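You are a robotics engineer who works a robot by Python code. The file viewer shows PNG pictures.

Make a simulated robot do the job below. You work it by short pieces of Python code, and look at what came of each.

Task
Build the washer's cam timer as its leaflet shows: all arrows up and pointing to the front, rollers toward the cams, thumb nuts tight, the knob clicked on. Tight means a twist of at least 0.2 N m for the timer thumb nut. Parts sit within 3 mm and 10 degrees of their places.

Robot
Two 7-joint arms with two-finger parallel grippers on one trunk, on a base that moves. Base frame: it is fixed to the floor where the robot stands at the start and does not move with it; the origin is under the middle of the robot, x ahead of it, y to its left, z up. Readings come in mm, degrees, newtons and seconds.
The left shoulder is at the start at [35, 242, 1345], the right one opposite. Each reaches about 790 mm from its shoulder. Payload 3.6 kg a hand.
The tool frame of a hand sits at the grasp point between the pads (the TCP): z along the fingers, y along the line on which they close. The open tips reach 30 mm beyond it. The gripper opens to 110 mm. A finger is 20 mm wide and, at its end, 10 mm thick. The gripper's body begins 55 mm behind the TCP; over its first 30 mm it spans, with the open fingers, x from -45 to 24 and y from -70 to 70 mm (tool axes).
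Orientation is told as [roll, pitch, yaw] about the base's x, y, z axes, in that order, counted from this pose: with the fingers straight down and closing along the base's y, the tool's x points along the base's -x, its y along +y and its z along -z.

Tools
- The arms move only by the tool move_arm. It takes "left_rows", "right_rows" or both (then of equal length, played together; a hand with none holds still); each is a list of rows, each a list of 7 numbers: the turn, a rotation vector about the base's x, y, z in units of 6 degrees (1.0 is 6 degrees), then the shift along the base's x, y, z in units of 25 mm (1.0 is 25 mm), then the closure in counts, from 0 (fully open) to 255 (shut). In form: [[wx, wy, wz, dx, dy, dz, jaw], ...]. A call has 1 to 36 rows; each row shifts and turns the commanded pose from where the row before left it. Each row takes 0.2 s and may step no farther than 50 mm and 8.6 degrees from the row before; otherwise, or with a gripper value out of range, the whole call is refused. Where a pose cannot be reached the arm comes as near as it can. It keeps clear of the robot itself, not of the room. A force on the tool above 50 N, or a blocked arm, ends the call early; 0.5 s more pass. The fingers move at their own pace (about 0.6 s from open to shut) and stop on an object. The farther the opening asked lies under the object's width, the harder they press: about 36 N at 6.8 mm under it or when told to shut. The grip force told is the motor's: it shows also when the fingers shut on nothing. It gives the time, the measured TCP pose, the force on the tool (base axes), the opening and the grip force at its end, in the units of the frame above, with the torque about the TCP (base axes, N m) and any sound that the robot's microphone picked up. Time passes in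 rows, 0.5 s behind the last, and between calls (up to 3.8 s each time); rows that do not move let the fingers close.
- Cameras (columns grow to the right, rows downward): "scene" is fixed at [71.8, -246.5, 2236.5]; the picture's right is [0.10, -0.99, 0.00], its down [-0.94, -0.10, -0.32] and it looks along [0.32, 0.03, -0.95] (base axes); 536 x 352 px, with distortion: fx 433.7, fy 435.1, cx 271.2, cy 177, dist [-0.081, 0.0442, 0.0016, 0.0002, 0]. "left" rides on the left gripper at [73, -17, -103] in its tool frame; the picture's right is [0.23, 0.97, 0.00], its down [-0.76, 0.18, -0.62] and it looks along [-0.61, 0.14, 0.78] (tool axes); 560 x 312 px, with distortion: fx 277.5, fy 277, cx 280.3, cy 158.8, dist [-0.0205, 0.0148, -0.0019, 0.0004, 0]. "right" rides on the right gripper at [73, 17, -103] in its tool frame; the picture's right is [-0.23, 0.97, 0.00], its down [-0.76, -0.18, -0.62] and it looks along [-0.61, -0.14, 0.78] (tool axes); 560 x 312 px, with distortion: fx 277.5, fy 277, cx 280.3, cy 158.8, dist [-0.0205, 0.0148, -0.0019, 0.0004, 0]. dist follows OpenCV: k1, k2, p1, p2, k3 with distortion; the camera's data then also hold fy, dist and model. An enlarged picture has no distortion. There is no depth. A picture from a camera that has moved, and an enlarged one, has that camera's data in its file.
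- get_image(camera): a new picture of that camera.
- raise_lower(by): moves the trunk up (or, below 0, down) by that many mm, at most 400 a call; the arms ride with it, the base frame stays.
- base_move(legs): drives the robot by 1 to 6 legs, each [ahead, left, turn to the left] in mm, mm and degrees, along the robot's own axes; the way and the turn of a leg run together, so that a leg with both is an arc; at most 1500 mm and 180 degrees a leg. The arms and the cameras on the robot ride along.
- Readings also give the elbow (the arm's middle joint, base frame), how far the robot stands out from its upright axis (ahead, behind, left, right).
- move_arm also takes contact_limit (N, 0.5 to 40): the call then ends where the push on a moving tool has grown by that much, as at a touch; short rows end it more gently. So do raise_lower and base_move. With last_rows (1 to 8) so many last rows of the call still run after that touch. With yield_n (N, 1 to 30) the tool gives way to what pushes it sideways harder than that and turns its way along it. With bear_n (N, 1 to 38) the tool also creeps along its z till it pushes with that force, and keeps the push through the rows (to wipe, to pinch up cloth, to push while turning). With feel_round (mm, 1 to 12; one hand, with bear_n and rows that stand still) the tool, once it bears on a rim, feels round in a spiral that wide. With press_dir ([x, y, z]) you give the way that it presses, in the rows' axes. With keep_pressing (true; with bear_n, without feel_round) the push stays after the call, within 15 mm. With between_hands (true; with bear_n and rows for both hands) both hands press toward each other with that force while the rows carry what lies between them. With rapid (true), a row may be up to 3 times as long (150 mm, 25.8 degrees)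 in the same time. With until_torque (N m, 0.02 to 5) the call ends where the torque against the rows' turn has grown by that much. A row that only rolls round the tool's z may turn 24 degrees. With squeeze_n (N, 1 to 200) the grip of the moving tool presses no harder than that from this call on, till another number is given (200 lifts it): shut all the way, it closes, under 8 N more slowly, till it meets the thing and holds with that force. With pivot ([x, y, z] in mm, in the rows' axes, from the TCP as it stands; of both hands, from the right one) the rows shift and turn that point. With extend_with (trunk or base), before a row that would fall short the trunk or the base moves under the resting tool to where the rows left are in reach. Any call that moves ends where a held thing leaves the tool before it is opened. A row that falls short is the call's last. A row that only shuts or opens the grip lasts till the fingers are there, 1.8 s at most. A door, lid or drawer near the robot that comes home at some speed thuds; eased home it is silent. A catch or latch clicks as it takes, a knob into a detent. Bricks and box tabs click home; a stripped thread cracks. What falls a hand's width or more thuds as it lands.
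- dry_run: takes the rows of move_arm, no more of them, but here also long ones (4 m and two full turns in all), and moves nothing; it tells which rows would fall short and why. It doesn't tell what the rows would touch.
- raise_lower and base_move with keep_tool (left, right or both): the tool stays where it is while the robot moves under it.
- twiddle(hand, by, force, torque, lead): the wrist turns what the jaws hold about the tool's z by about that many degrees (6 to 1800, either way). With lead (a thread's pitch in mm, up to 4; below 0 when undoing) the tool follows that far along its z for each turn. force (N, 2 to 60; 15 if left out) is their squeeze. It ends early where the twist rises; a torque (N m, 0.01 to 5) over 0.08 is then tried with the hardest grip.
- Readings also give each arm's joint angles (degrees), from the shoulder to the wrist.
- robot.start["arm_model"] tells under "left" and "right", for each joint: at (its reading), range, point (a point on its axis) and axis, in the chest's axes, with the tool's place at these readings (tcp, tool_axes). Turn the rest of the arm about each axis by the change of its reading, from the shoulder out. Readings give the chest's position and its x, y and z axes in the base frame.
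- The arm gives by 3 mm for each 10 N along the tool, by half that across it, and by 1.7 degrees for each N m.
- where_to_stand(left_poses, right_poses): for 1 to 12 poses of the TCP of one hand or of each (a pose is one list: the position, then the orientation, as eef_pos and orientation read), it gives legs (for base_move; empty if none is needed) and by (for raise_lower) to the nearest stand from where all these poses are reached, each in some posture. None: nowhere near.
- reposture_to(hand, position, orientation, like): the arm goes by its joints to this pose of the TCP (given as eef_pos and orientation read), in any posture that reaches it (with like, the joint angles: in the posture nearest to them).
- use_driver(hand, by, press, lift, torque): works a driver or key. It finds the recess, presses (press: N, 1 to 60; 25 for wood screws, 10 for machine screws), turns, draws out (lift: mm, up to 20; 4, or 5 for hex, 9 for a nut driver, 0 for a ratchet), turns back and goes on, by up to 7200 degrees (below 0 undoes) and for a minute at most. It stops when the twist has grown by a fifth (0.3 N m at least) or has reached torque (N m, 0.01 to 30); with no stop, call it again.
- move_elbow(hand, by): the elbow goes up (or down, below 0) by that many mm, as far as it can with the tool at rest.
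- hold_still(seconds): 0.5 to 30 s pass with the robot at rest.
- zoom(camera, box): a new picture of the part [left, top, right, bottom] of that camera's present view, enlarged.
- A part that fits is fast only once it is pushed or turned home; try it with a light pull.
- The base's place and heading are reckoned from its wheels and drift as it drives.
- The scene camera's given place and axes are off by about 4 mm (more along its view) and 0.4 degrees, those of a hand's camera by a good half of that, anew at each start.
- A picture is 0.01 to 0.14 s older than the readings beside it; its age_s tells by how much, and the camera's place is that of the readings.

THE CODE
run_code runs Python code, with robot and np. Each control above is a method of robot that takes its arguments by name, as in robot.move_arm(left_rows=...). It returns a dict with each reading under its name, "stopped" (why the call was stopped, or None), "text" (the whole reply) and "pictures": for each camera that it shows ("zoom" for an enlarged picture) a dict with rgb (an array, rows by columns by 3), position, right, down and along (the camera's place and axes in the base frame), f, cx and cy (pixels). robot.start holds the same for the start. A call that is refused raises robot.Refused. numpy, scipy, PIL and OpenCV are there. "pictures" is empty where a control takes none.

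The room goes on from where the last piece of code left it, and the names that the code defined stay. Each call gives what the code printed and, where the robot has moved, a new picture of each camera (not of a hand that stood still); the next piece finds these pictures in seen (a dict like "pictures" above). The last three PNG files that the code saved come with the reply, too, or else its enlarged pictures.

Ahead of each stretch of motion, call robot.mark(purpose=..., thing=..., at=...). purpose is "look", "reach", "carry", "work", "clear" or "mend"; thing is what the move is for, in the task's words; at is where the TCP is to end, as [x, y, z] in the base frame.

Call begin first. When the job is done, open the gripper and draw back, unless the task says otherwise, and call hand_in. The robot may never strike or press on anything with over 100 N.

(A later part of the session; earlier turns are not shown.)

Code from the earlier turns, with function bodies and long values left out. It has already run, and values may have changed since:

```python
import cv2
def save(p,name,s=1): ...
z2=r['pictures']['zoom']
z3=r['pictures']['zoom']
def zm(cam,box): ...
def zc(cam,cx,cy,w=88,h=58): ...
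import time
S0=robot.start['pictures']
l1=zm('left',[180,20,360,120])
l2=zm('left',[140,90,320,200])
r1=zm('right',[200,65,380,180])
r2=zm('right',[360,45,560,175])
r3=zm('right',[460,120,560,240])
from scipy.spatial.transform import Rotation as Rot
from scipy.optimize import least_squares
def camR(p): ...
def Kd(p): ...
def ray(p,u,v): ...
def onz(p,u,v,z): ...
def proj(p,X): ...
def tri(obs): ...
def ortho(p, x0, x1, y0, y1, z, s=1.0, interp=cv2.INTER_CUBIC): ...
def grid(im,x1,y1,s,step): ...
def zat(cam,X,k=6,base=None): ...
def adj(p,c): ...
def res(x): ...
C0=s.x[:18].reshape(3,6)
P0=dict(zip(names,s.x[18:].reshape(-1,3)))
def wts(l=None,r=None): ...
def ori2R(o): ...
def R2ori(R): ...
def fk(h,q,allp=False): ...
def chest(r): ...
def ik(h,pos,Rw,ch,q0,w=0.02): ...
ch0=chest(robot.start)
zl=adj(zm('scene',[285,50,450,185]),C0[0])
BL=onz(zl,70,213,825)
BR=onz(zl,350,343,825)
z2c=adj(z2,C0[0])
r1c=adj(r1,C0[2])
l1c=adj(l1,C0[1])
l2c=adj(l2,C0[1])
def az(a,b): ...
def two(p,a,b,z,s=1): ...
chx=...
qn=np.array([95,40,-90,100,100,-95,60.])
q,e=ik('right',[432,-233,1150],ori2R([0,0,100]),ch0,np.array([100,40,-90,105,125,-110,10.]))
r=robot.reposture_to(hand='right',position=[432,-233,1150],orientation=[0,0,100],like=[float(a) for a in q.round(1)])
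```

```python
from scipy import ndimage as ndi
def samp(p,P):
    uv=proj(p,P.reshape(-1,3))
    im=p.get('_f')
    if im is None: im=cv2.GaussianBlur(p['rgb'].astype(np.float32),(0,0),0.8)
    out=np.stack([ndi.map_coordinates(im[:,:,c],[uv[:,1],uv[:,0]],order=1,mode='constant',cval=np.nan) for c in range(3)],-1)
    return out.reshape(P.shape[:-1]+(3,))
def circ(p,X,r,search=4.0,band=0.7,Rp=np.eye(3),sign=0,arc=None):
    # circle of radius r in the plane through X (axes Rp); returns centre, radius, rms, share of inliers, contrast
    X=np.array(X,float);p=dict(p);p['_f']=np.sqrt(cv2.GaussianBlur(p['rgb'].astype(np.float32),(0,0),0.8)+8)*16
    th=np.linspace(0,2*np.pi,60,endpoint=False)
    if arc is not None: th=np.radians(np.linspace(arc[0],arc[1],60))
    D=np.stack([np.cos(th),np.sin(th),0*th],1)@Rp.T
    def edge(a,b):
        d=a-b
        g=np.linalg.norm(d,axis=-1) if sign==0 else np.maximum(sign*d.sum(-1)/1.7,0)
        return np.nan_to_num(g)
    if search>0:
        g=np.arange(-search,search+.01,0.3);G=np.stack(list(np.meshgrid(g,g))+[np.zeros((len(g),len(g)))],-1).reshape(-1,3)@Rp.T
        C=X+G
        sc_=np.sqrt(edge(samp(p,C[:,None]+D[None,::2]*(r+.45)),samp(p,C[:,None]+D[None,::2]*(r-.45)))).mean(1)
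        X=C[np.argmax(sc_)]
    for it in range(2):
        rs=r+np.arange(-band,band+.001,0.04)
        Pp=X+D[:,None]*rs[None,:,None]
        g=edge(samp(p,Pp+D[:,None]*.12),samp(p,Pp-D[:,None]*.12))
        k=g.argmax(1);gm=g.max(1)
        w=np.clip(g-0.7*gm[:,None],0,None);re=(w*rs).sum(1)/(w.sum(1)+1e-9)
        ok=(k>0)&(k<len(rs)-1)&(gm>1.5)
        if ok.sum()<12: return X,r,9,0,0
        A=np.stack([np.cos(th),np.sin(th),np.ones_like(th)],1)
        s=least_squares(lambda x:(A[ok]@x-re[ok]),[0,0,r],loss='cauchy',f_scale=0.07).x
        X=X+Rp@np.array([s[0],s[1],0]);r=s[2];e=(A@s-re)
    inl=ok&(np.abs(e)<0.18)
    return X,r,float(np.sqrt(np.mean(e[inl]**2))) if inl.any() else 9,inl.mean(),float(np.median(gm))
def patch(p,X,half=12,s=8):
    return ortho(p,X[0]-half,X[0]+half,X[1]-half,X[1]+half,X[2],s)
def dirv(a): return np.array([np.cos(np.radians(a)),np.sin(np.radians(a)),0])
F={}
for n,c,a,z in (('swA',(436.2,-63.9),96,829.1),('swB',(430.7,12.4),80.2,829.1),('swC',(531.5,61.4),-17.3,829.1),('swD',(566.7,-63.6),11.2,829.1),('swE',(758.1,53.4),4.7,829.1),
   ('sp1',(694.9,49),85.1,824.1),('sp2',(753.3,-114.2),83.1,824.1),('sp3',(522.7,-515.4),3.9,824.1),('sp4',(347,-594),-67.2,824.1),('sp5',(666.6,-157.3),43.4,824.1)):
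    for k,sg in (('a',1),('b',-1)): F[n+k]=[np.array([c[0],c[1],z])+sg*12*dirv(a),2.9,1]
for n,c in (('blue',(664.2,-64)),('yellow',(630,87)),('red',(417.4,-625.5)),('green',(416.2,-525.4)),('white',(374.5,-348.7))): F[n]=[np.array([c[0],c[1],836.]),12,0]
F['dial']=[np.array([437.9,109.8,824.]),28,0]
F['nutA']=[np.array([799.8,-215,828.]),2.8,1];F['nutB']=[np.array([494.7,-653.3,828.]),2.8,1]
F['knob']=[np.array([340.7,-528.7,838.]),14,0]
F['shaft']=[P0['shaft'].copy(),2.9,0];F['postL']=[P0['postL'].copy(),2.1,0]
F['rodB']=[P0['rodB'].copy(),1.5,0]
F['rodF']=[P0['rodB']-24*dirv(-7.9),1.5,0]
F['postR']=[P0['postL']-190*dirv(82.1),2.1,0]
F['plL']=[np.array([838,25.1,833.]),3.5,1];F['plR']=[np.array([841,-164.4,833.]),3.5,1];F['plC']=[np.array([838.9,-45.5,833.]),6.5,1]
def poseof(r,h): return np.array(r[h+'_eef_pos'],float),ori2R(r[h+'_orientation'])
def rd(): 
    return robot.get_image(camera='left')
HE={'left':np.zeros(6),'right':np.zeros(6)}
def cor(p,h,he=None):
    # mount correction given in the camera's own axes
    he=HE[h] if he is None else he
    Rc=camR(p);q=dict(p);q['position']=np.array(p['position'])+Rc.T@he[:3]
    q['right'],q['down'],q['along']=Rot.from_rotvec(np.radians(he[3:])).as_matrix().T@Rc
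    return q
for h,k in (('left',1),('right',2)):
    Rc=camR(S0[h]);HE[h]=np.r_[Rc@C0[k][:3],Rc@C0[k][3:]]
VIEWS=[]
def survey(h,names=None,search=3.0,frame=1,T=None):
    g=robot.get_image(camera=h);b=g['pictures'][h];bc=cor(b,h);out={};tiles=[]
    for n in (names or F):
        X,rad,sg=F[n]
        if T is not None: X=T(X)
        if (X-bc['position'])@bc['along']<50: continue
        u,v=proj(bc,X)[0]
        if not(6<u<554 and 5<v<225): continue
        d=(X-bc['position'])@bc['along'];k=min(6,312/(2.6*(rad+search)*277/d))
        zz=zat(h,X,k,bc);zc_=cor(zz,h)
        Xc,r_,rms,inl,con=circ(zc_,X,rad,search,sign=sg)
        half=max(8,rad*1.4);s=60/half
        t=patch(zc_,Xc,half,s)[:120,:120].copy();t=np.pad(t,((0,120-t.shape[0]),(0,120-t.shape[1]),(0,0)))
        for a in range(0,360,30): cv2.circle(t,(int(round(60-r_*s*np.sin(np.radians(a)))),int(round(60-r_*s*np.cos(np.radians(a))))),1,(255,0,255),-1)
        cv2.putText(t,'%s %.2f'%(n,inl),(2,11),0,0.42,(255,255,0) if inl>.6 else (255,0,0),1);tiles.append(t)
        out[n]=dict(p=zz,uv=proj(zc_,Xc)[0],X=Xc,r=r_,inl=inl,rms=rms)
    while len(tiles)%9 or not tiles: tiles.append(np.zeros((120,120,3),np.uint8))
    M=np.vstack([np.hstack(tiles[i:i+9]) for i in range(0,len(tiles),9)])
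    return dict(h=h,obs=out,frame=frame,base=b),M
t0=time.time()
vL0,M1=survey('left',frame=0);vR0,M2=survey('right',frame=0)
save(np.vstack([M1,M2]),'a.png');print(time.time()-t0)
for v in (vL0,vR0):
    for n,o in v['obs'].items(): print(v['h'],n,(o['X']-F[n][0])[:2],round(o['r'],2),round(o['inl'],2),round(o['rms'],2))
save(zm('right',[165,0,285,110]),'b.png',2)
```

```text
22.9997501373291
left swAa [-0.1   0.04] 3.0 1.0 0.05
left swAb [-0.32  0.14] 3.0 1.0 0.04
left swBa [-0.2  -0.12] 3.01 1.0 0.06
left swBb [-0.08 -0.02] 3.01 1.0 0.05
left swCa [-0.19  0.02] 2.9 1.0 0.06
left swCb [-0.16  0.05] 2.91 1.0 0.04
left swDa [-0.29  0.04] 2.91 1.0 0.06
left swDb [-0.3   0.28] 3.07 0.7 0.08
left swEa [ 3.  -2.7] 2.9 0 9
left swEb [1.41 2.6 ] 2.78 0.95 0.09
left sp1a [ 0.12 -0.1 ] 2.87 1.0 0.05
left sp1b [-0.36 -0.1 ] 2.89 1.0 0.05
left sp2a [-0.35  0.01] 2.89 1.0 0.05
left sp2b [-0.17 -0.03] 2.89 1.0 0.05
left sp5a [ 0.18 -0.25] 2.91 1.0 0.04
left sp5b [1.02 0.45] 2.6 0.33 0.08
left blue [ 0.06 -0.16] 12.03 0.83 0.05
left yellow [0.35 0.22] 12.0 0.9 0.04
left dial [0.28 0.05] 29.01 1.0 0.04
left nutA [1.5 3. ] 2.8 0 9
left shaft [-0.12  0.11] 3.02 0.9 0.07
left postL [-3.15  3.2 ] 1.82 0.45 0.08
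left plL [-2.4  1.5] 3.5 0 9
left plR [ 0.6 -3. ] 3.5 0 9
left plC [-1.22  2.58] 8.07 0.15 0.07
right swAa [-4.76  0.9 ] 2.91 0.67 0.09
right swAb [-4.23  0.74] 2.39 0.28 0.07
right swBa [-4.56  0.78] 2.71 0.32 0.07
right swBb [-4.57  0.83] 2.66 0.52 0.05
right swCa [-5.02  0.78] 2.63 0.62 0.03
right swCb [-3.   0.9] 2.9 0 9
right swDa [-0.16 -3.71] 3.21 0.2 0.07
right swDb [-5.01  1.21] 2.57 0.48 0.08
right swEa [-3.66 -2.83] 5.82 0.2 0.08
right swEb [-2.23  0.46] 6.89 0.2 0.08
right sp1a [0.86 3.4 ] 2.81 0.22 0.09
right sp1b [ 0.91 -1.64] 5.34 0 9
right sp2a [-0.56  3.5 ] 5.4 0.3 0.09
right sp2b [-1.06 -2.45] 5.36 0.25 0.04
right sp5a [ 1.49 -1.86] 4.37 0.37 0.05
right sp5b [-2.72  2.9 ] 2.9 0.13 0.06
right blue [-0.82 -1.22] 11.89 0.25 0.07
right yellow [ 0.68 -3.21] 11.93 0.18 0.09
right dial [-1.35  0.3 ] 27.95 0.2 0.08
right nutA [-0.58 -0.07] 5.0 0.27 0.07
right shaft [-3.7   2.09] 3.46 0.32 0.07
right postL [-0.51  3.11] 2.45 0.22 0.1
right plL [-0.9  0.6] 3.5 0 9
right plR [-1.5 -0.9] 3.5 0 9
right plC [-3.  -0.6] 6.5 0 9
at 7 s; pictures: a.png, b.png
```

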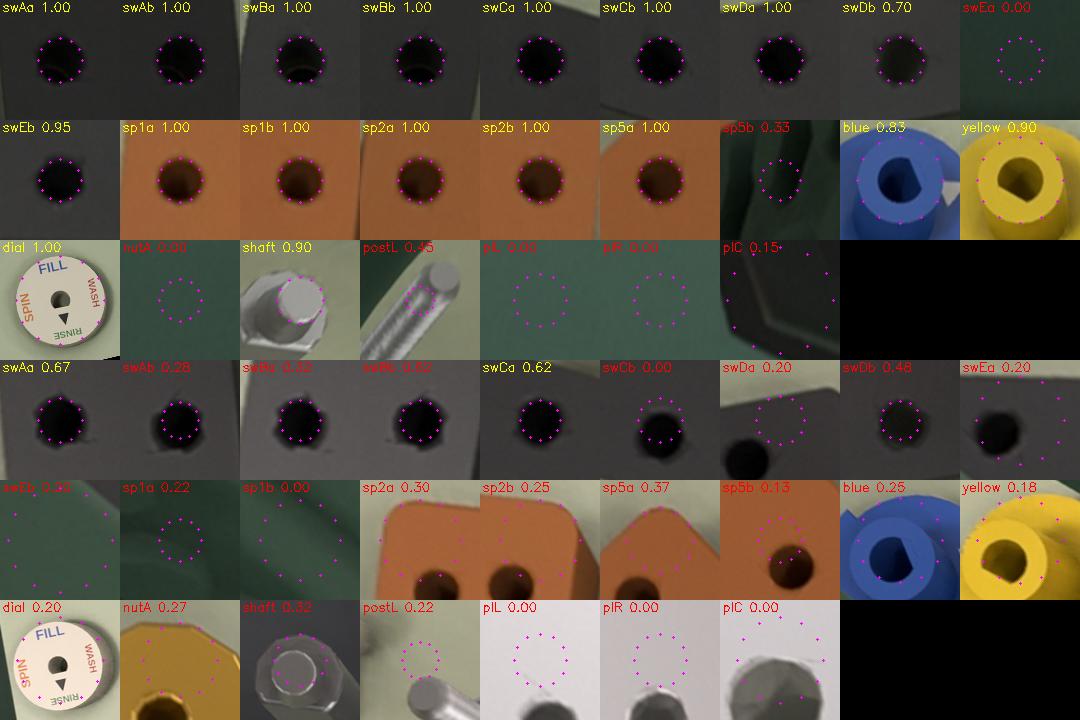

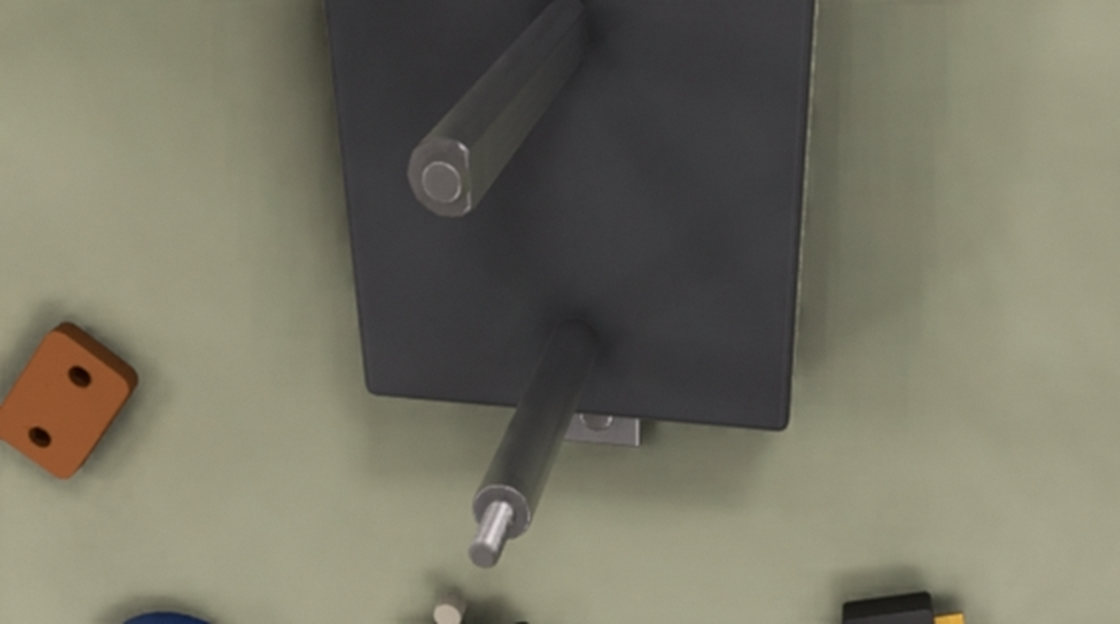

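```python
F['dial'][1]=29;F['shaft'][1]=3.0;F['plC'][1]=7
for k in F:
    if k[:2] in('sw','sp'):F[k][1]=2.95
vR0,M2=survey('right',frame=0,search=3.5,T=lambda X:X+np.array([-4.5,1,0]))
vL0b,M1=survey('left',names=['postL','rodB'],frame=0,search=2)
save(np.vstack([M1,M2]),'a.png')
for v in (vL0b,vR0):
    for n,o in v['obs'].items(): print(v['h'],n,(o['X']-F[n][0])[:2],round(o['r'],2),round(o['inl'],2),round(o['rms'],2))
```

```text
left postL [ 0.09 -0.01] 1.97 0.85 0.04
right swAa [-4.97  1.04] 3.09 0.83 0.07
right swAb [-5.05  1.11] 3.1 0.85 0.08
right swBa [-5.    0.99] 3.03 0.88 0.08
right swBb [-5.01  1.02] 3.05 0.87 0.09
right swCa [-5.22  0.77] 2.85 0.98 0.07
right swCb [-5.1   0.95] 2.87 0.92 0.08
right swDa [-5.68  0.75] 2.87 1.0 0.06
right swDb [-5.51  0.99] 3.0 0.82 0.08
right swEa [-5.48  0.23] 2.76 0.95 0.08
right swEb [-1.1 -2.5] 2.95 0 9
right sp1a [-1.4 -1. ] 2.95 0 9
right sp1b [-6.32  2.7 ] 2.8 0.18 0.1
right sp2a [-7.42  1.3 ] 2.89 1.0 0.05
right sp2b [-7.27  1.42] 2.91 1.0 0.04
right sp5a [-6.35  1.31] 2.92 1.0 0.04
right sp5b [-6.3   1.37] 2.93 1.0 0.03
right blue [-6.29  1.13] 11.96 0.98 0.05
right yellow [-5.41  1.3 ] 11.99 0.8 0.07
right dial [-4.97  1.92] 29.03 1.0 0.06
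right nutA [-8.63  2.34] 3.16 0.92 0.1
right shaft [-5.38  2.97] 3.05 0.98 0.04
right postL [-7.8  -1.86] 1.98 0.52 0.04
right plL [-9.74 -0.52] 3.45 0.43 0.08
right plR [-8.29 -0.44] 3.38 0.17 0.09
right plC [-9.34  0.18] 6.94 0.58 0.08
at 7 s; pictures: a.png
```

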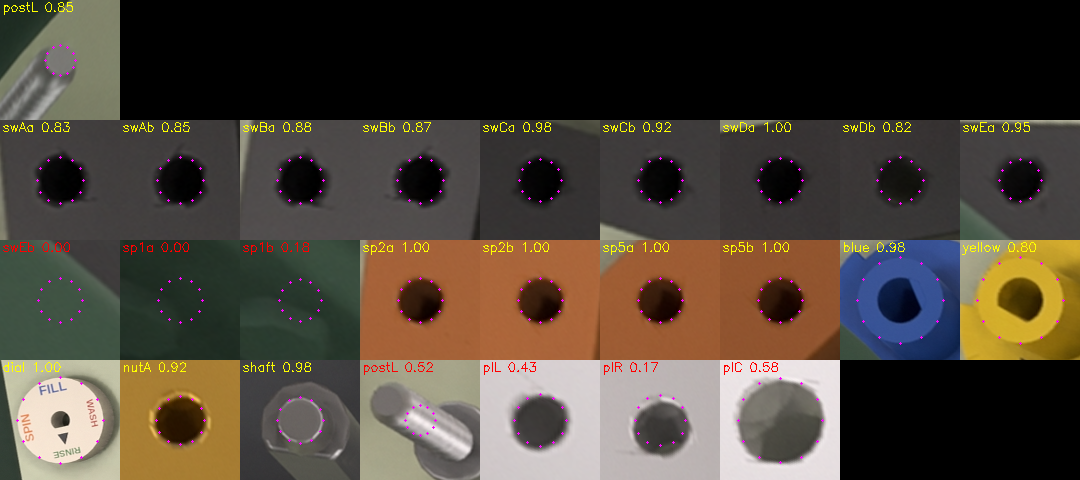

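```python
vL0['obs']['postL']=vL0b['obs']['postL']
vRs=dict(h='right',frame=0,obs={})
for n,p in [(k,r1) for k in ('sp3a','sp3b','sp4a','sp4b','red','green','nutB','knob')]+[('white',r2),('blue',r3),('shaft',r3)]:
    pc=cor(p,'right');Xc,r_,rms,inl,con=circ(pc,F[n][0],F[n][1],3,band=1.0,sign=F[n][2]);print(n,Xc-F[n][0],round(r_,2),round(inl,2))
    vRs['obs'][n]=dict(p=p,uv=proj(pc,Xc)[0],X=Xc,r=r_,inl=inl,rms=rms)
VIEWS=[vL0,vR0,vRs]
FT=np.zeros(3) # frame0 -> frame1 planar transform (features kept in frame 1)
def to0(X,ft):
    R=Rot.from_euler('z',ft[2],degrees=True).as_matrix();c=np.array([500,-250,0])
    return (X-c-np.r_[ft[:2],0])@R+c
GROUPS=[['sp%d%s'%(i,k) for i in range(1,6) for k in 'ab'],['sw%s%s'%(i,k) for i in 'ABCDE' for k in 'ab'],['blue','yellow','red','green','white'],['nutA','nutB'],['postL','postR'],['rodB','rodF'],['plL','plR','plC']]
def BA(minl=0.6,sp=0.25,sa=0.04,verbose=True,extra=None):
    global FT
    O=[]
    for i,v in enumerate(VIEWS):
        for n,o in v['obs'].items():
            if o['inl']>=minl and abs(o['r']-F[n][1])<0.35+.02*F[n][1]: O.append((i,n,o))
    ns=sorted({n for i,n,o in O});ni={n:k for k,n in enumerate(ns)};nv=len(VIEWS)
    vi=np.array([i for i,n,o in O]);fi=np.array([ni[n] for i,n,o in O]);hi=np.array([VIEWS[i]['h']=='right' for i in vi]).astype(int)
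    f0=np.array([VIEWS[i]['frame']==0 for i in vi])
    Rc=np.array([camR(o['p']) for i,n,o in O]);pc=np.array([o['p']['position'] for i,n,o in O])
    xy=np.array([[(o['uv'][0]-o['p']['cx'])/o['p']['f'],(o['uv'][1]-o['p']['cy'])/o['p']['f']] for i,n,o in O])
    Xi=np.array([F[n][0] for n in ns])
    def un(x): return x[:12].reshape(2,6),x[12:15],x[15:15+6*nv].reshape(nv,6),x[15+6*nv:].reshape(-1,3)
    def rs(x,raw=False):
        he,ft,dv,X=un(x);P=X[fi].copy();P[f0]=to0(P[f0],ft)
        t=he[hi]+dv[vi]
        Q=np.einsum('nij,nj->ni',Rc,P-pc)-t[:,:3]
        Q=Rot.from_rotvec(np.radians(t[:,3:])).inv().apply(Q)
        e=(Q[:,:2]/Q[:,2:]-xy)*Q[:,2:]
        if raw: return e
        r=[(e/(0.04+Q[:,2:]*0.0001)).ravel(),(he/np.array([2,2,2,.3,.3,.3])).ravel(),ft/np.array([20,20,3]),(dv/np.array([sp]*3+[sa]*3)).ravel(),((X-Xi)/30).ravel()]
        for g in GROUPS:
            zz=np.array([X[ni[k],2] for k in g if k in ni])
            if len(zz)>1:r.append((zz-zz.mean())/0.03)
        if extra: r.append(extra({n:X[ni[n]] for n in ns},he))
        return np.concatenate(r)
    s=least_squares(rs,np.r_[HE['left'],HE['right'],FT,np.zeros(6*nv),Xi.ravel()],loss='soft_l1',x_scale='jac')
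    he,ft,dv,X=un(s.x);HE['left'],HE['right']=he[0].copy(),he[1].copy();FT=ft.copy()
    sd=np.sqrt(np.diag(np.linalg.inv(s.jac.T@s.jac)));she,sft,sdv,sX=un(sd)
    for n in ns: F[n][0]=X[ni[n]].copy()
    for g in GROUPS:
        zz=[F[k][0][2] for k in g if k in ni]
        for k in g:
            if k not in ni and zz: F[k][0][2]=np.mean(zz)
    e=rs(s.x,True)
    if verbose:
        print('HE',he,'sd',she,'FT',ft,sep='\n')
        for i in range(nv): print('view',i,VIEWS[i]['h'],dv[i],'n',(vi==i).sum(),'rms %.3f'%np.sqrt((e[vi==i]**2).mean()))
        for k in np.where(np.abs(e).max(1)>0.3)[0]: print('big',O[k][0],O[k][1],e[k])
    return {n:sX[ni[n]] for n in ns}
SD=BA()
for n in SD: print(n,F[n][0],SD[n])
```

```text
sp3a [-0.13 -0.08  0.  ] 2.56 1.0
sp3b [-0.14 -0.1   0.  ] 2.58 1.0
sp4a [-0.35 -0.33  0.  ] 2.64 1.0
sp4b [-0.   -0.17  0.  ] 2.64 1.0
red [-0.37 -0.4   0.  ] 12.08 0.83
green [-0.42  0.55  0.  ] 12.07 0.9
nutB [ 0.27 -0.36  0.  ] 2.65 0.95
knob [ 0.91 -0.22  0.  ] 14.52 0.62
white [-0.14 -0.91  0.  ] 12.05 0.98
blue [ 0.02 -1.23  0.  ] 11.98 0.62
shaft [-2.59 -2.85  0.  ] 2.61 0.47
HE
[[ 0.04 -1.32 -0.42  0.15 -0.04 -0.01]
 [ 0.18 -1.47 -5.1   0.19  0.06 -0.04]]
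sd
[[1.62 1.84 1.66 0.11 0.15 0.16]
 [1.42 1.42 1.74 0.08 0.16 0.15]]
FT
[1.71 0.55 0.06]
view 0 left [ 0.   -0.02 -0.01  0.   -0.   -0.  ] n 19 rms 0.023
view 1 right [-0.02 -0.03 -0.    0.01 -0.01 -0.  ] n 18 rms 0.024
view 2 right [ 0.03  0.01 -0.02 -0.    0.01  0.  ] n 10 rms 0.001
blue [664.41 -64.07 833.46] [5.8  5.69 3.06]
dial [437.05 111.57 821.3 ] [7.57 5.84 3.18]
green [ 415.71 -525.76  833.46] [8.14 6.01 3.06]
knob [ 339.97 -529.76  837.71] [13.88  6.67 27.68]
nutA [ 798.1  -215.92  827.28] [14.25  7.61 16.41]
nutB [ 494.18 -655.27  827.28] [14.7   7.62 16.41]
postL [ 512.37 -180.38  976.14] [16.62 13.77 21.92]
red [ 417.09 -627.82  833.46] [9.6  6.22 3.06]
shaft [ 502.06 -249.96  987.48] [5.49 5.32 2.39]
sp1a [696.59  61.84 821.46] [7.04 6.09 3.2 ]
sp1b [694.02  37.76 821.46] [6.76 6.03 3.2 ]
sp2a [ 755.08 -102.53  821.46] [5.74 6.47 3.2 ]
sp2b [ 752.32 -126.53  821.46] [5.64 6.43 3.2 ]
sp3a [ 535.26 -515.58  821.46] [8.02 5.51 3.2 ]
sp3b [ 511.15 -517.23  821.46] [8.03 5.55 3.2 ]
sp4a [ 350.72 -607.12  821.46] [9.31 6.72 3.2 ]
sp4b [ 341.68 -584.6   821.46] [8.99 6.76 3.2 ]
sp5a [ 675.66 -149.86  821.46] [5.44 5.74 3.2 ]
sp5b [ 658.03 -166.49  821.46] [5.39 5.61 3.2 ]
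swAa [433.89 -51.75 825.51] [5.87 5.65 3.1 ]
swAb [436.26 -75.79 825.5 ] [5.71 5.62 3.1 ]
swBa [431.67  25.12 825.51] [6.56 5.73 3.1 ]
swBb [427.58   1.3  825.51] [6.33 5.73 3.1 ]
swCa [543.    59.1  825.51] [6.9  5.42 3.1 ]
swCb [519.91  66.39 825.51] [6.98 5.44 3.1 ]
swDa [578.55 -61.24 825.51] [5.77 5.3  3.1 ]
swDb [554.83 -65.73 825.5 ] [5.73 5.27 3.1 ]
swEa [773.25  55.6  825.51] [7.06 6.82 3.1 ]
swEb [749.34  55.99 825.51] [7.03 6.57 3.1 ]
white [ 373.8  -349.02  833.46] [6.12 6.14 3.06]
yellow [630.58  88.47 833.46] [7.27 5.69 3.06]
at 7 s; pictures: none, as the robot has not moved
```

```python
robot.mark(purpose='reach',thing='blue cam',at=[475,-245,1195])
r=robot.base_move(legs=[[138.5,-221,-7.6]])
print(r['text'])
```

```text
time: 9.5
left_eef_pos: [470.7, -245.1, 1195.5]
left_orientation: [0.0, 0.0, -7.3]
left_ft_force: [0.4, -0.1, -0.2]
left_moment: [0.0, -0.03, -0.03]
left_width: 109.9
left_grasp_force: 0.0
left_joint angles: [108.0, 18.7, -98.9, 113.0, 131.7, -97.1, 121.8]
left_elbow: [490.5, 40.8, 1424.9]
right_eef_pos: [521.5, -513.8, 1150.3]
right_orientation: [0.1, 0.1, 92.9]
right_ft_force: [0.1, -0.5, 0.5]
right_moment: [0.01, -0.02, 0.0]
right_width: 109.9
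right_grasp_force: 0.0
right_joint angles: [90.5, 50.2, -89.0, 108.7, 124.2, -109.7, -6.3]
right_elbow: [318.5, -718.3, 1341.9]
trunk travel left (down, up): [-461.0, 302.0]
robot x, y, heading: [124.1, -230.7, -7.4]
stands out: [503.0, 305.0, 373.0, 527.0]
chest position: [137.7, -230.0, 1348.7]
chest axes: [[0.9909, -0.1282, -0.0417], [0.1283, 0.9917, -0.0008], [0.0414, -0.0046, 0.9991]]
at 10 s; pictures: scene, right, left
```

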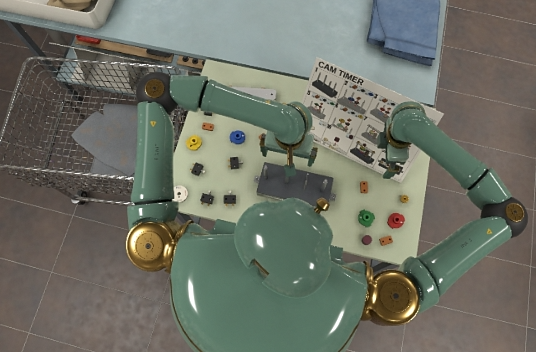

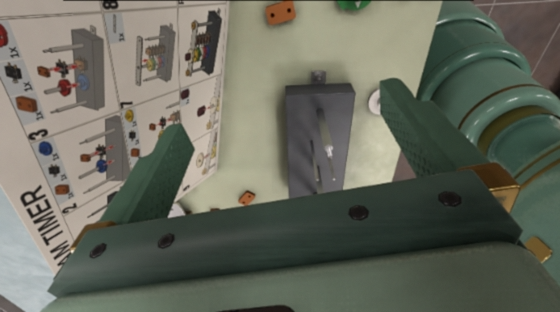

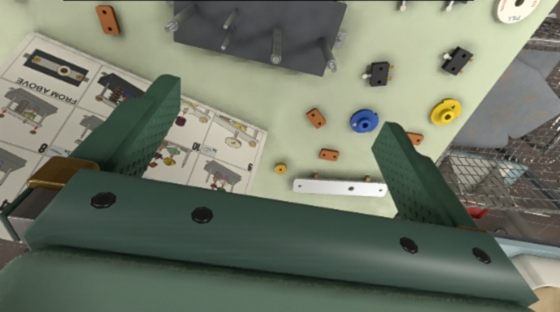

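```python
F['postL'][1]=F['postR'][1]=2.0
vL1,M1=survey('left',search=7);vR1,M2=survey('right',search=7)
save(np.vstack([M1,M2]),'a.png')
for v in (vL1,vR1):
    for n,o in v['obs'].items(): print(v['h'],n,(o['X']-F[n][0])[:2],round(o['r'],2),round(o['inl'],2),round(o['rms'],2))
save(zm('left',[160,0,350,100]),'b.png',2)
save(zm('right',[230,65,400,200]),'c.png',2)
```

```text
left swCa [-2.69  4.51] 2.95 1.0 0.06
left swCb [-2.74  4.37] 2.96 1.0 0.08
left swDa [-1.92  4.5 ] 2.97 1.0 0.05
left swDb [-1.76  4.42] 2.97 0.52 0.08
left swEa [ 6.28 -1.83] 3.13 0.32 0.07
left swEb [-7.85 -0.53] 0.71 0.48 0.08
left sp1a [-2.38  5.74] 2.9 1.0 0.04
left sp1b [-1.56  4.39] 5.5 0 9
left sp2a [-1.2   5.56] 2.88 1.0 0.05
left sp2b [-1.04  5.42] 2.89 1.0 0.04
left sp3a [-0.25  3.13] 2.96 1.0 0.03
left sp3b [-0.27  3.05] 2.97 1.0 0.03
left sp5a [-1.18  4.86] 2.92 1.0 0.03
left sp5b [-1.13  4.77] 2.92 1.0 0.03
left blue [-1.77  4.96] 12.14 0.97 0.04
left yellow [-2.69  5.25] 12.13 1.0 0.04
left nutA [-0.51  5.4 ] 3.1 1.0 0.08
left shaft [-1.14  3.53] 3.09 1.0 0.02
left postL [-5.25  2.1 ] 2.02 0.42 0.09
left rodB [-2.27  3.18] 1.73 0.75 0.08
left rodF [-2.5   3.16] 1.65 0.8 0.06
left postR [-4.67  4.97] 2.04 0.58 0.09
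left plL [-5.08  4.34] 3.65 0.88 0.08
left plR [-3.32  2.51] 3.58 1.0 0.07
left plC [-4.07  4.47] 6.88 0.85 0.08
right swAa [-4.62  2.17] 2.56 0.3 0.09
right swAb [-0.46 -5.2 ] 3.24 0.2 0.09
right swDa [2.6 0.2] 2.95 0 9
right swDb [-1.6  1.1] 2.95 0 9
right sp2a [-4.9  6.8] 2.95 0 9
right sp2b [ 1.02 -7.26] 2.66 0.32 0.1
right sp3a [-3.09  3.6 ] 2.99 1.0 0.02
right sp3b [-3.15  3.47] 2.99 1.0 0.02
right sp5a [-3.87  5.  ] 2.82 1.0 0.04
right sp5b [-3.75  5.06] 2.82 1.0 0.04
right white [-0.1  -3.65] 12.03 0.23 0.07
right nutA [-1.45 -5.24] 3.27 0.22 0.05
right shaft [-2.5  4.1] 3.0 0 9
right rodB [-5.25  4.54] 1.22 0.9 0.06
right rodF [-5.4   4.53] 1.14 1.0 0.05
right postR [-5.33  3.2 ] 2.01 0.77 0.04
right plR [-6.14  1.12] 3.52 0.63 0.07
at 10 s; pictures: a.png, b.png, c.png
```

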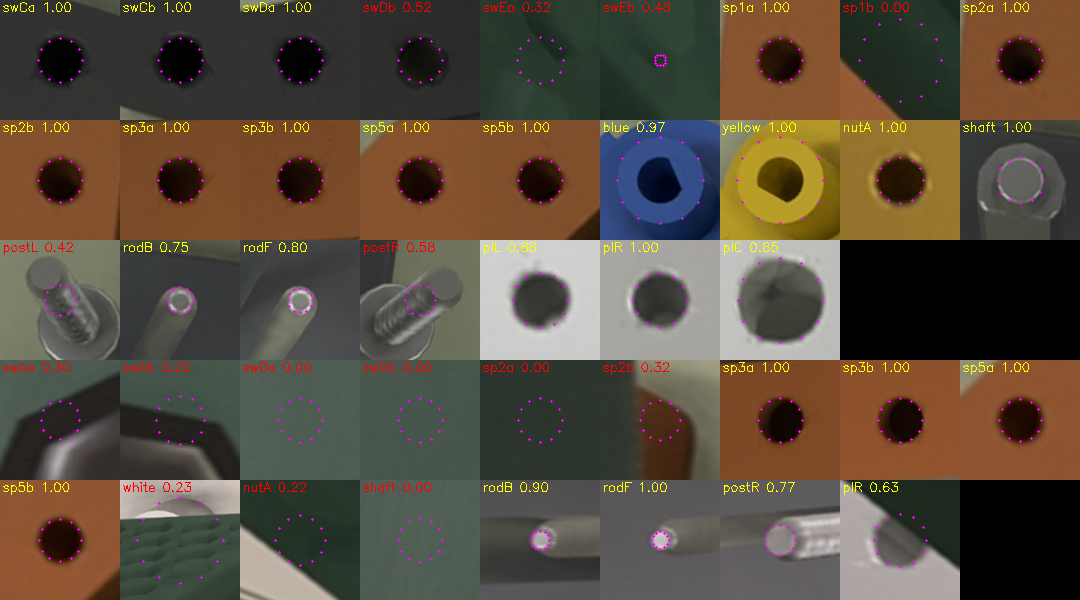

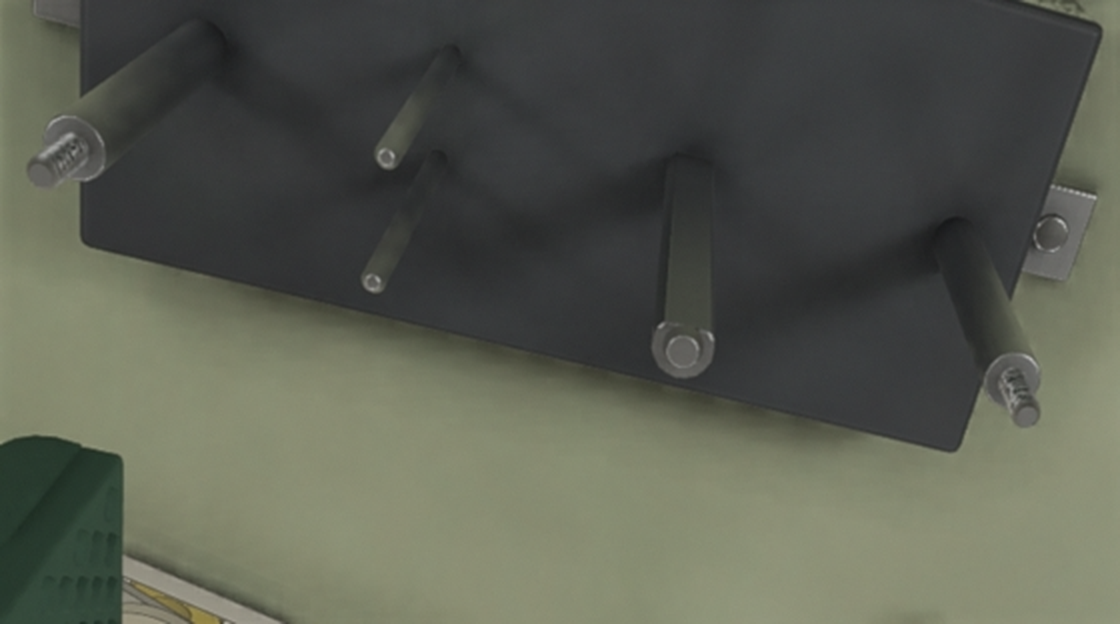

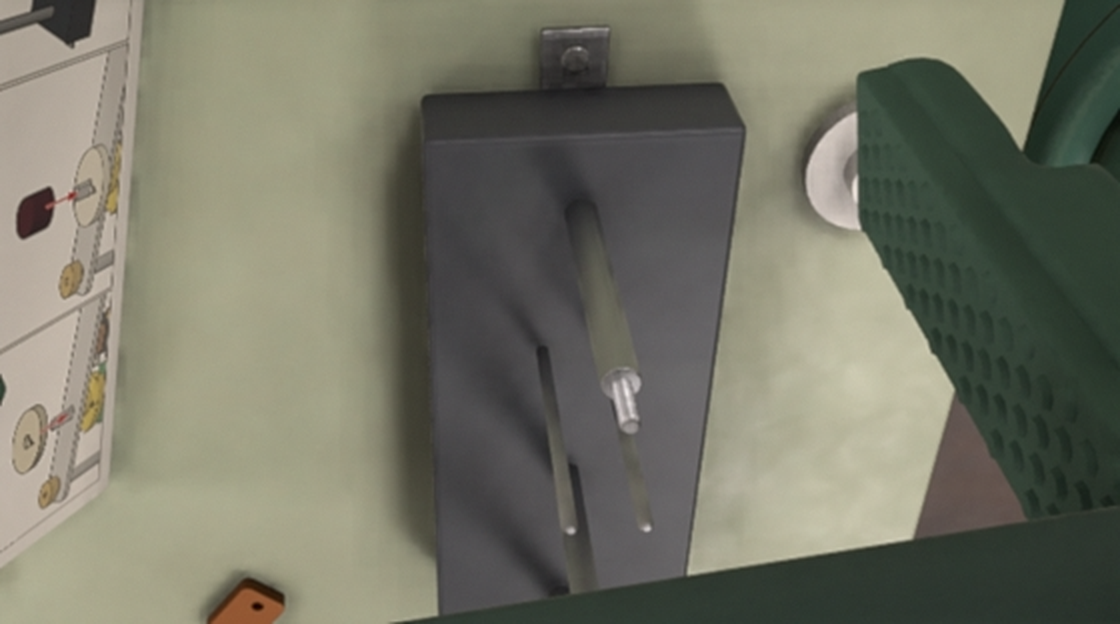

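```python
F['rodB'][1]=F['rodF'][1]=1.15;F['plL'][1]=F['plR'][1]=3.6;F['plC'][1]=6.9;F['nutA'][1]=F['nutB'][1]=3.0;F['knob'][1]=14.5
def refit(v,n,X,search=1.0,band=0.4):
    o=v['obs'][n];pc=cor(o['p'],v['h']);Xc,r_,rms,inl,con=circ(pc,X,F[n][1],search,band=band,sign=F[n][2])
    o.update(uv=proj(pc,Xc)[0],X=Xc,r=r_,inl=inl,rms=rms);print(n,Xc,round(r_,2),round(inl,2))
for n in ('rodB','rodF'): refit(vL1,n,vL1['obs'][n]['X'],0.3,0.3)
refit(vL1,'postL',vL1['obs']['postL']['X']+[3.4,1.6,0])
refit(vL1,'postR',vL1['obs']['postR']['X']+[2.3,-3.3,0])
vR1['obs'].pop('plR')
VIEWS+=[vL1,vR1]
for n in F: F[n][0]=F[n][0]+[-2,4,0]
SD=BA()
for n in ('shaft','postL','postR','rodB','rodF','blue','sp3a'): print(n,F[n][0],SD[n])
robot.mark(purpose='reach',thing='blue cam',at=[471,-245,1075])
r=robot.raise_lower(by=-120)
print(r['text'])
```

```text
rodB [ 504.87 -310.38  954.5 ] 1.39 0.65
rodF [ 480.88 -307.08  954.5 ] 1.33 0.78
postL [ 510.78 -176.25  976.14] 2.18 0.67
postR [ 484.78 -366.57  976.14] 2.11 0.78
HE
[[ 0.24 -1.51 -0.25  0.21 -0.09 -0.01]
 [-0.71 -1.81 -4.89  0.2   0.09 -0.02]]
sd
[[1.39 1.76 1.53 0.06 0.12 0.15]
 [1.09 1.33 1.69 0.05 0.12 0.15]]
FT
[-1.18  4.01  0.32]
view 0 left [-0.06  0.47  0.05 -0.02  0.02 -0.02] n 19 rms 0.033
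view 1 right [ 0.33  0.06 -0.12 -0.   -0.02 -0.03] n 18 rms 0.028
view 2 right [ 0.02  0.01 -0.03 -0.    0.01  0.02] n 10 rms 0.004
view 3 left [ 0.07 -0.82 -0.05  0.03 -0.02  0.02] n 21 rms 0.026
view 4 right [-0.59 -0.09  0.13  0.01  0.01  0.01] n 7 rms 0.054
shaft [ 499.54 -246.65  987.36] [1.55 1.52 2.16]
postL [ 509.19 -176.72  976.53] [1.72 1.81 2.19]
postR [ 483.15 -366.28  976.54] [1.27 1.07 2.19]
rodB [ 502.98 -310.32  955.3 ] [1.44 1.29 2.24]
rodF [ 479.14 -307.02  955.3 ] [1.37 1.27 2.24]
blue [660.94 -59.99 833.21] [2.49 2.47 2.58]
sp3a [ 533.14 -512.47  821.33] [1.35 0.92 2.62]
time: 11.6
left_eef_pos: [470.2, -245.4, 1075.0]
left_orientation: [-0.1, -0.1, -7.4]
left_ft_force: [0.4, -1.1, 0.2]
left_moment: [0.0, 0.0, 0.04]
left_width: 109.9
left_grasp_force: 0.0
left_joint angles: [126.7, 15.4, -111.2, 118.2, 133.9, -79.0, 115.2]
left_elbow: [491.3, 24.3, 1369.3]
right_eef_pos: [521.2, -514.6, 1031.0]
right_orientation: [0.2, 0.0, 92.9]
right_ft_force: [0.0, -0.4, -0.6]
right_moment: [0.01, 0.0, -0.02]
right_width: 109.9
right_grasp_force: 0.2
right_joint angles: [94.6, 53.1, -88.1, 115.2, 125.1, -110.8, -2.1]
right_elbow: [329.0, -732.1, 1216.5]
trunk travel left (down, up): [-341.0, 422.0]
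robot x, y, heading: [124.0, -230.4, -7.4]
stands out: [503.0, 306.0, 365.0, 538.0]
chest position: [164.3, -233.3, 1225.5]
chest axes: [[0.9852, -0.1274, -0.1147], [0.1283, 0.9917, 0.0001], [0.1137, -0.0148, 0.9934]]
at 12 s; pictures: scene, right, left
```

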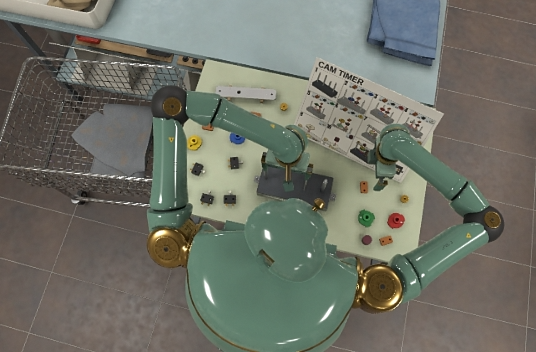

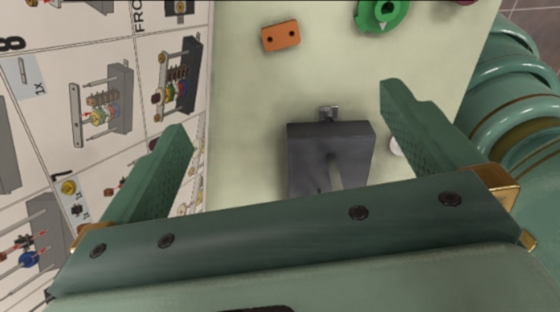

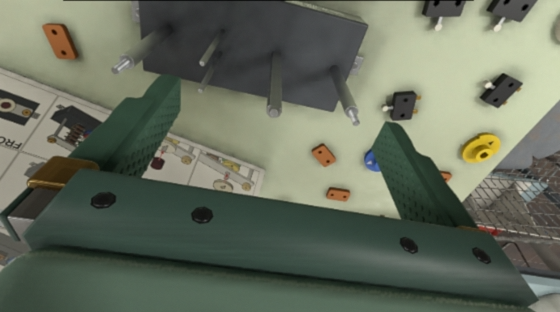

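```python
F['rodB'][1]=F['rodF'][1]=1.25;F['postL'][1]=F['postR'][1]=2.1
vL2,M1=survey('left',search=2);vR2,M2=survey('right',search=2,names=['sp3a','sp3b','green','red','knob','sp4a','sp4b'])
save(np.vstack([M1,M2]),'a.png')
for v in (vL2,vR2):
    for n,o in v['obs'].items(): print(v['h'],n,(o['X']-F[n][0])[:2],round(o['r'],2),round(o['inl'],2),round(o['rms'],2))
save(np.vstack([np.hstack([vL2['obs'][k]['p']['rgb'] for k in ('shaft','rodF')]),np.hstack([vL2['obs'][k]['p']['rgb'] for k in ('postL','postR')])]),'b.png')
```

```text
left swBa [-0.82  1.13] 3.1 0.78 0.07
left swCa [-0.49  1.07] 2.94 0.97 0.08
left swCb [-0.54  1.13] 2.97 0.9 0.08
left swDa [-0.33  0.63] 2.97 1.0 0.06
left swDb [-0.48  0.73] 3.04 0.78 0.07
left swEa [ 1.18 -0.13] 3.06 0.4 0.08
left swEb [ 0.55 -0.92] 2.8 0.32 0.1
left sp1a [-0.18  0.89] 2.87 0.57 0.04
left sp1b [ 1.6 -1.7] 2.95 0 9
left sp2a [0.14 0.38] 2.91 1.0 0.04
left sp2b [0.17 0.31] 2.92 1.0 0.04
left sp3a [-0.51 -1.39] 3.02 1.0 0.03
left sp3b [-0.63 -1.41] 3.01 1.0 0.03
left sp5a [-0.04  0.23] 2.96 1.0 0.04
left sp5b [-0.12  0.22] 2.96 1.0 0.04
left blue [0.06 0.38] 11.93 0.28 0.08
left yellow [-0.19  1.06] 12.05 0.92 0.05
left nutA [-1.7  0.7] 3.0 0 9
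left shaft [-0.23  0.09] 3.05 1.0 0.04
left postL [-0.32  0.54] 2.01 0.72 0.04
left rodB [-0.72  0.  ] 1.55 1.0 0.05
left rodF [-0.78 -0.01] 1.59 0.82 0.04
left postR [-0.48 -0.9 ] 2.02 0.78 0.06
right sp3a [ 0.25 -0.09] 3.02 1.0 0.02
right sp3b [ 0.19 -0.09] 3.02 1.0 0.02
right green [-0.08 -0.12] 12.11 0.63 0.04
at 12 s; pictures: a.png, b.png
```

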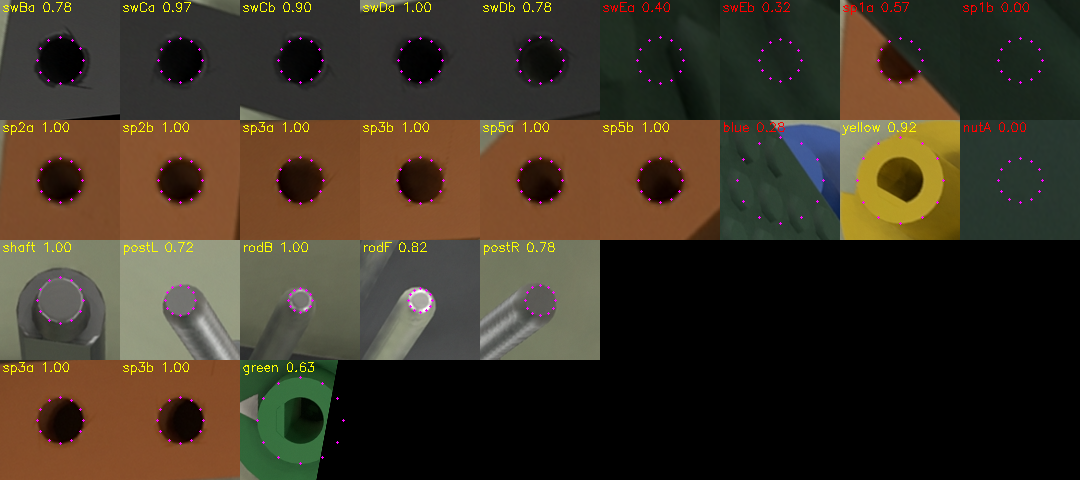

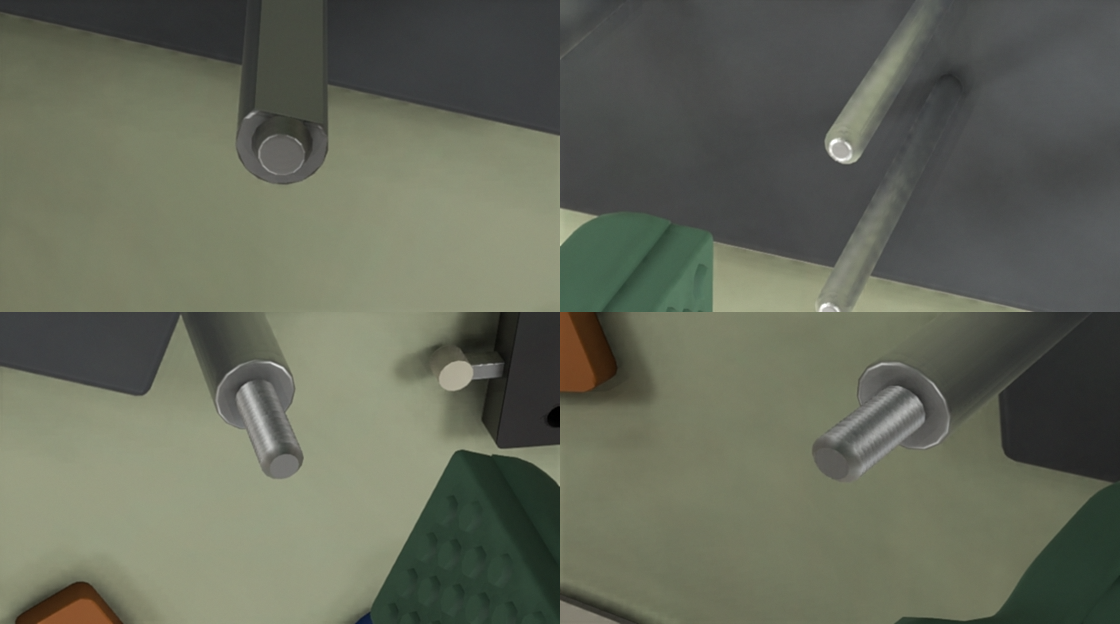

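```python
F['rodB'][1]=F['rodF'][1]=1.4;F['postL'][1]=F['postR'][1]=2.05
vR2['obs'].pop('green')
VIEWS+=[vL2,vR2]
def extra(X,he):
    r=[]
    for k in X:
        if k[:2] in('sp','sw') and k[-1]=='a' and k[:-1]+'b' in X: r.append((np.linalg.norm(X[k]-X[k[:-1]+'b'])-24)/0.06)
    r.append((np.linalg.norm(X['rodB']-X['rodF'])-24)/0.06)
    return np.array(r)
SD=BA(sp=0.4,sa=0.06,extra=extra)
for n in SD: print(n,F[n][0],SD[n])
G=lambda n:F[n][0]
print('axis',az(G('postR'),G('postL')),np.linalg.norm(G('postL')-G('postR')),'rods',az(G('rodF'),G('rodB')),np.linalg.norm((G('shaft')-G('postL'))[:2]))
print('plate',np.linalg.norm(G('plL')-G('plR')),np.linalg.norm(G('plL')-G('plC')))
pc=cor(vL2['obs']['shaft']['p'],'left')
a=patch(pc,G('shaft')-[0,0,3],9,30)
pb=cor(vL1['obs']['blue']['p'],'left');b=patch(pb,G('blue'),13.5,20)
save(np.hstack([a[:540,:540],b[:540,:540]]),'a.png')
save(zm('left',[315,85,410,150]),'b.png',2)
```

```text
HE
[[-1.04 -2.3   0.09  0.18 -0.08 -0.04]
 [ 0.67 -1.53 -4.3   0.18  0.13 -0.04]]
sd
[[0.98 1.66 1.54 0.06 0.13 0.15]
 [0.56 1.36 1.76 0.06 0.13 0.15]]
FT
[-0.94  2.51  0.31]
view 0 left [-0.19  0.26 -0.   -0.01  0.01 -0.03] n 19 rms 0.033
view 1 right [ 0.21  0.16 -0.18  0.03 -0.05 -0.03] n 18 rms 0.030
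view 2 right [ 0.1  -0.04 -0.02  0.01  0.03  0.01] n 10 rms 0.010
view 3 left [ 0.42 -1.07 -0.62  0.04 -0.05  0.02] n 21 rms 0.066
view 4 right [-0.66 -0.33  0.07 -0.01  0.    0.01] n 7 rms 0.037
view 5 left [-0.17  0.1   0.65 -0.01  0.03  0.01] n 17 rms 0.033
view 6 right [ 0.09  0.1   0.04 -0.01  0.01  0.  ] n 2 rms 0.003
blue [658.39 -62.51 835.8 ] [1.78 1.5  2.02]
dial [431.69 110.8  823.7 ] [2.27 1.22 2.04]
green [ 413.1  -522.93  835.8 ] [0.64 0.76 2.02]
knob [ 338.75 -527.36  838.09] [12.02  0.95 27.5 ]
nutA [ 791.26 -212.82  830.54] [1.66 1.81 2.27]
nutB [ 490.9  -650.78  830.54] [1.09 1.07 2.27]
plC [834.07 -42.36 829.76] [11.44  5.77 12.04]
plL [832.12  28.24 829.76] [11.42  7.51 12.04]
plR [ 837.   -163.51  829.76] [11.47  3.02 12.04]
postL [ 507.69 -178.43  978.01] [1.38 1.13 1.98]
postR [ 481.91 -366.91  978.02] [0.86 0.97 1.98]
red [ 414.93 -624.23  835.8 ] [0.7  0.83 2.02]
rodB [ 501.57 -311.06  956.6 ] [1.   1.04 1.99]
rodF [ 477.82 -307.78  956.6 ] [1.01 0.99 1.99]
shaft [ 498.15 -247.9   988.84] [1.18 1.07 1.98]
sp1a [689.51  62.68 824.  ] [2.18 1.64 2.02]
sp1b [687.15  38.78 824.  ] [2.11 1.63 2.02]
sp2a [ 748.57 -100.26  824.  ] [1.71 1.72 2.02]
sp2b [ 745.98 -124.12  824.  ] [1.64 1.71 2.02]
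sp3a [ 531.69 -512.19  824.  ] [0.67 1.02 2.02]
sp3b [ 507.75 -513.95  824.  ] [0.66 0.97 2.02]
sp4a [ 348.89 -603.97  824.  ] [0.66 0.71 2.02]
sp4b [ 339.84 -581.73  824.  ] [0.64 0.7  2.02]
sp5a [ 669.98 -147.7   824.  ] [1.53 1.49 2.02]
sp5b [ 652.59 -164.26  824.  ] [1.48 1.44 2.02]
swAa [429.39 -51.4  827.89] [1.75 1.07 2.02]
swAb [431.87 -75.27 827.89] [1.68 1.07 2.02]
swBa [426.81  24.95 827.9 ] [1.99 1.13 2.02]
swBb [422.85   1.27 827.89] [1.92 1.12 2.02]
swCa [537.18  59.2  827.89] [2.12 1.31 2.02]
swCb [514.25  66.33 827.89] [2.14 1.28 2.02]
swDa [573.14 -60.12 827.89] [1.76 1.3  2.02]
swDb [549.57 -64.66 827.89] [1.74 1.26 2.02]
swEa [765.94  56.93 827.89] [2.2  1.85 2.02]
swEb [741.96  57.12 827.9 ] [2.2  1.78 2.02]
white [ 370.67 -347.59  835.8 ] [0.9  0.73 2.02]
yellow [623.97  88.81 835.8 ] [2.24 1.51 2.02]
axis 82.2 190.2326845659948 rods -7.9 70.12145497493727
plate 191.80891962571553 70.62369260458829
at 12 s; pictures: a.png, b.png
```

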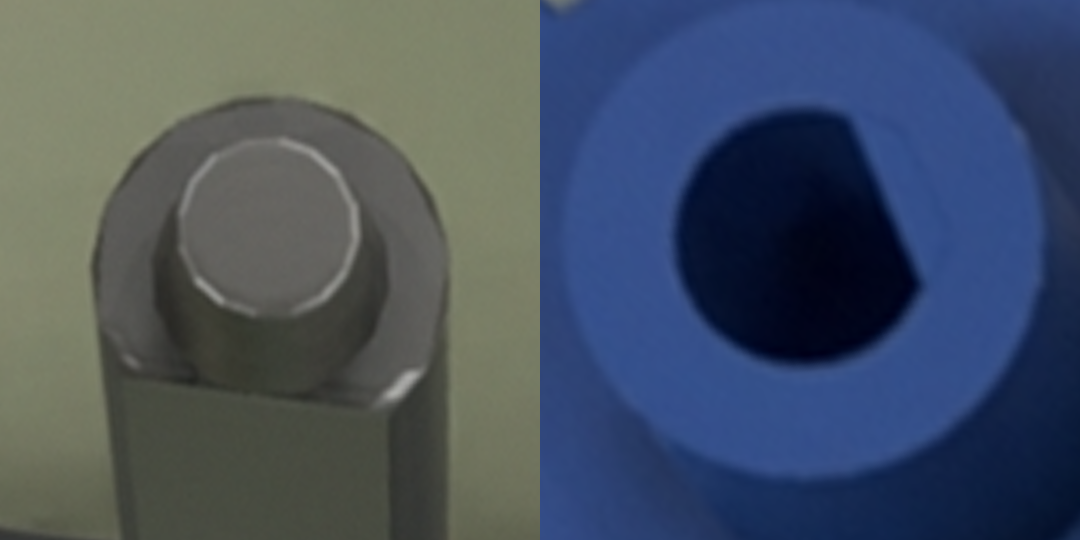

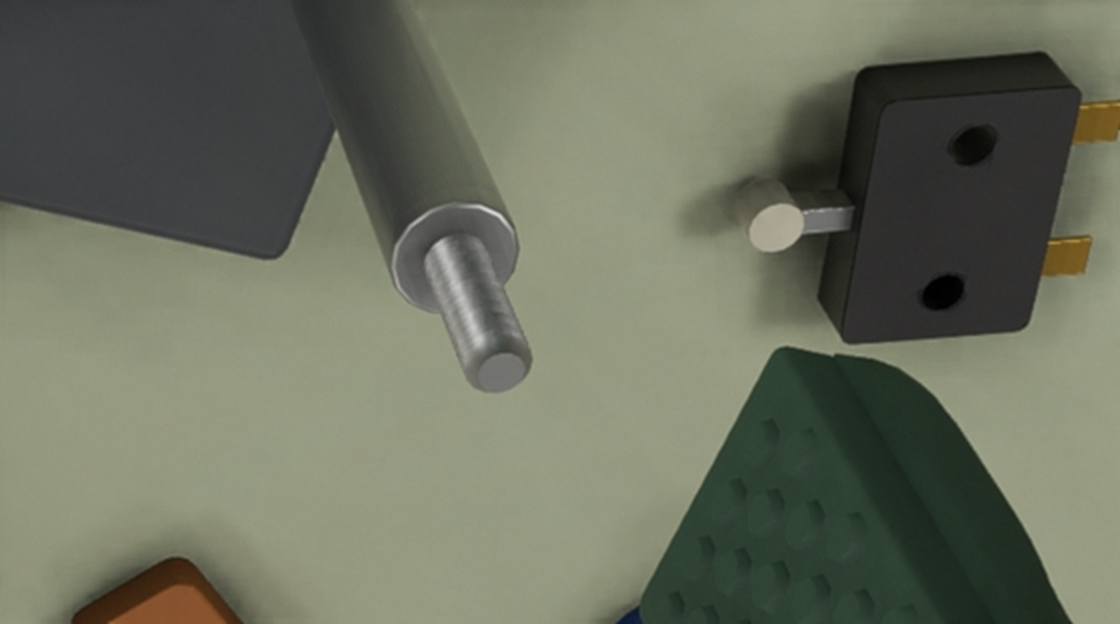

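```python
def now():
    r=robot.get_image(camera='left');return r
g=now();print([k for k in g if k!='text'])
LAST=r
def tool2w(h,P,r=None):
    t,R=poseof(r or LAST,h);return t+np.atleast_2d(P)@R.T
ims=[];TIP={}
for h in ('left','right'):
    row=[]
    for sy in (-1,1):
        P=tool2w(h,[[10,55*sy,30],[-10,55*sy,30],[10,55*sy,10],[-10,55*sy,10],[10,65*sy,30]])
        zz=zat(h,tool2w(h,[0,55*sy,22])[0],3.5);TIP[h,sy]=zz;im=zz['rgb'].copy()
        im=np.clip(im.astype(float)*1.6,0,255).astype(np.uint8)
        for u,v in proj(cor(zz,h),P): cv2.drawMarker(im,(int(round(u)),int(round(v))),(255,0,0),cv2.MARKER_CROSS,7,1)
        row.append(im)
    ims.append(np.hstack(row))
save(np.vstack(ims),'a.png')
save(vR2['obs']['sp3a']['p'],'b.png',2)
```

```text
['stopped', 'taken', 'pictures']
at 12 s; pictures: a.png, b.png
```

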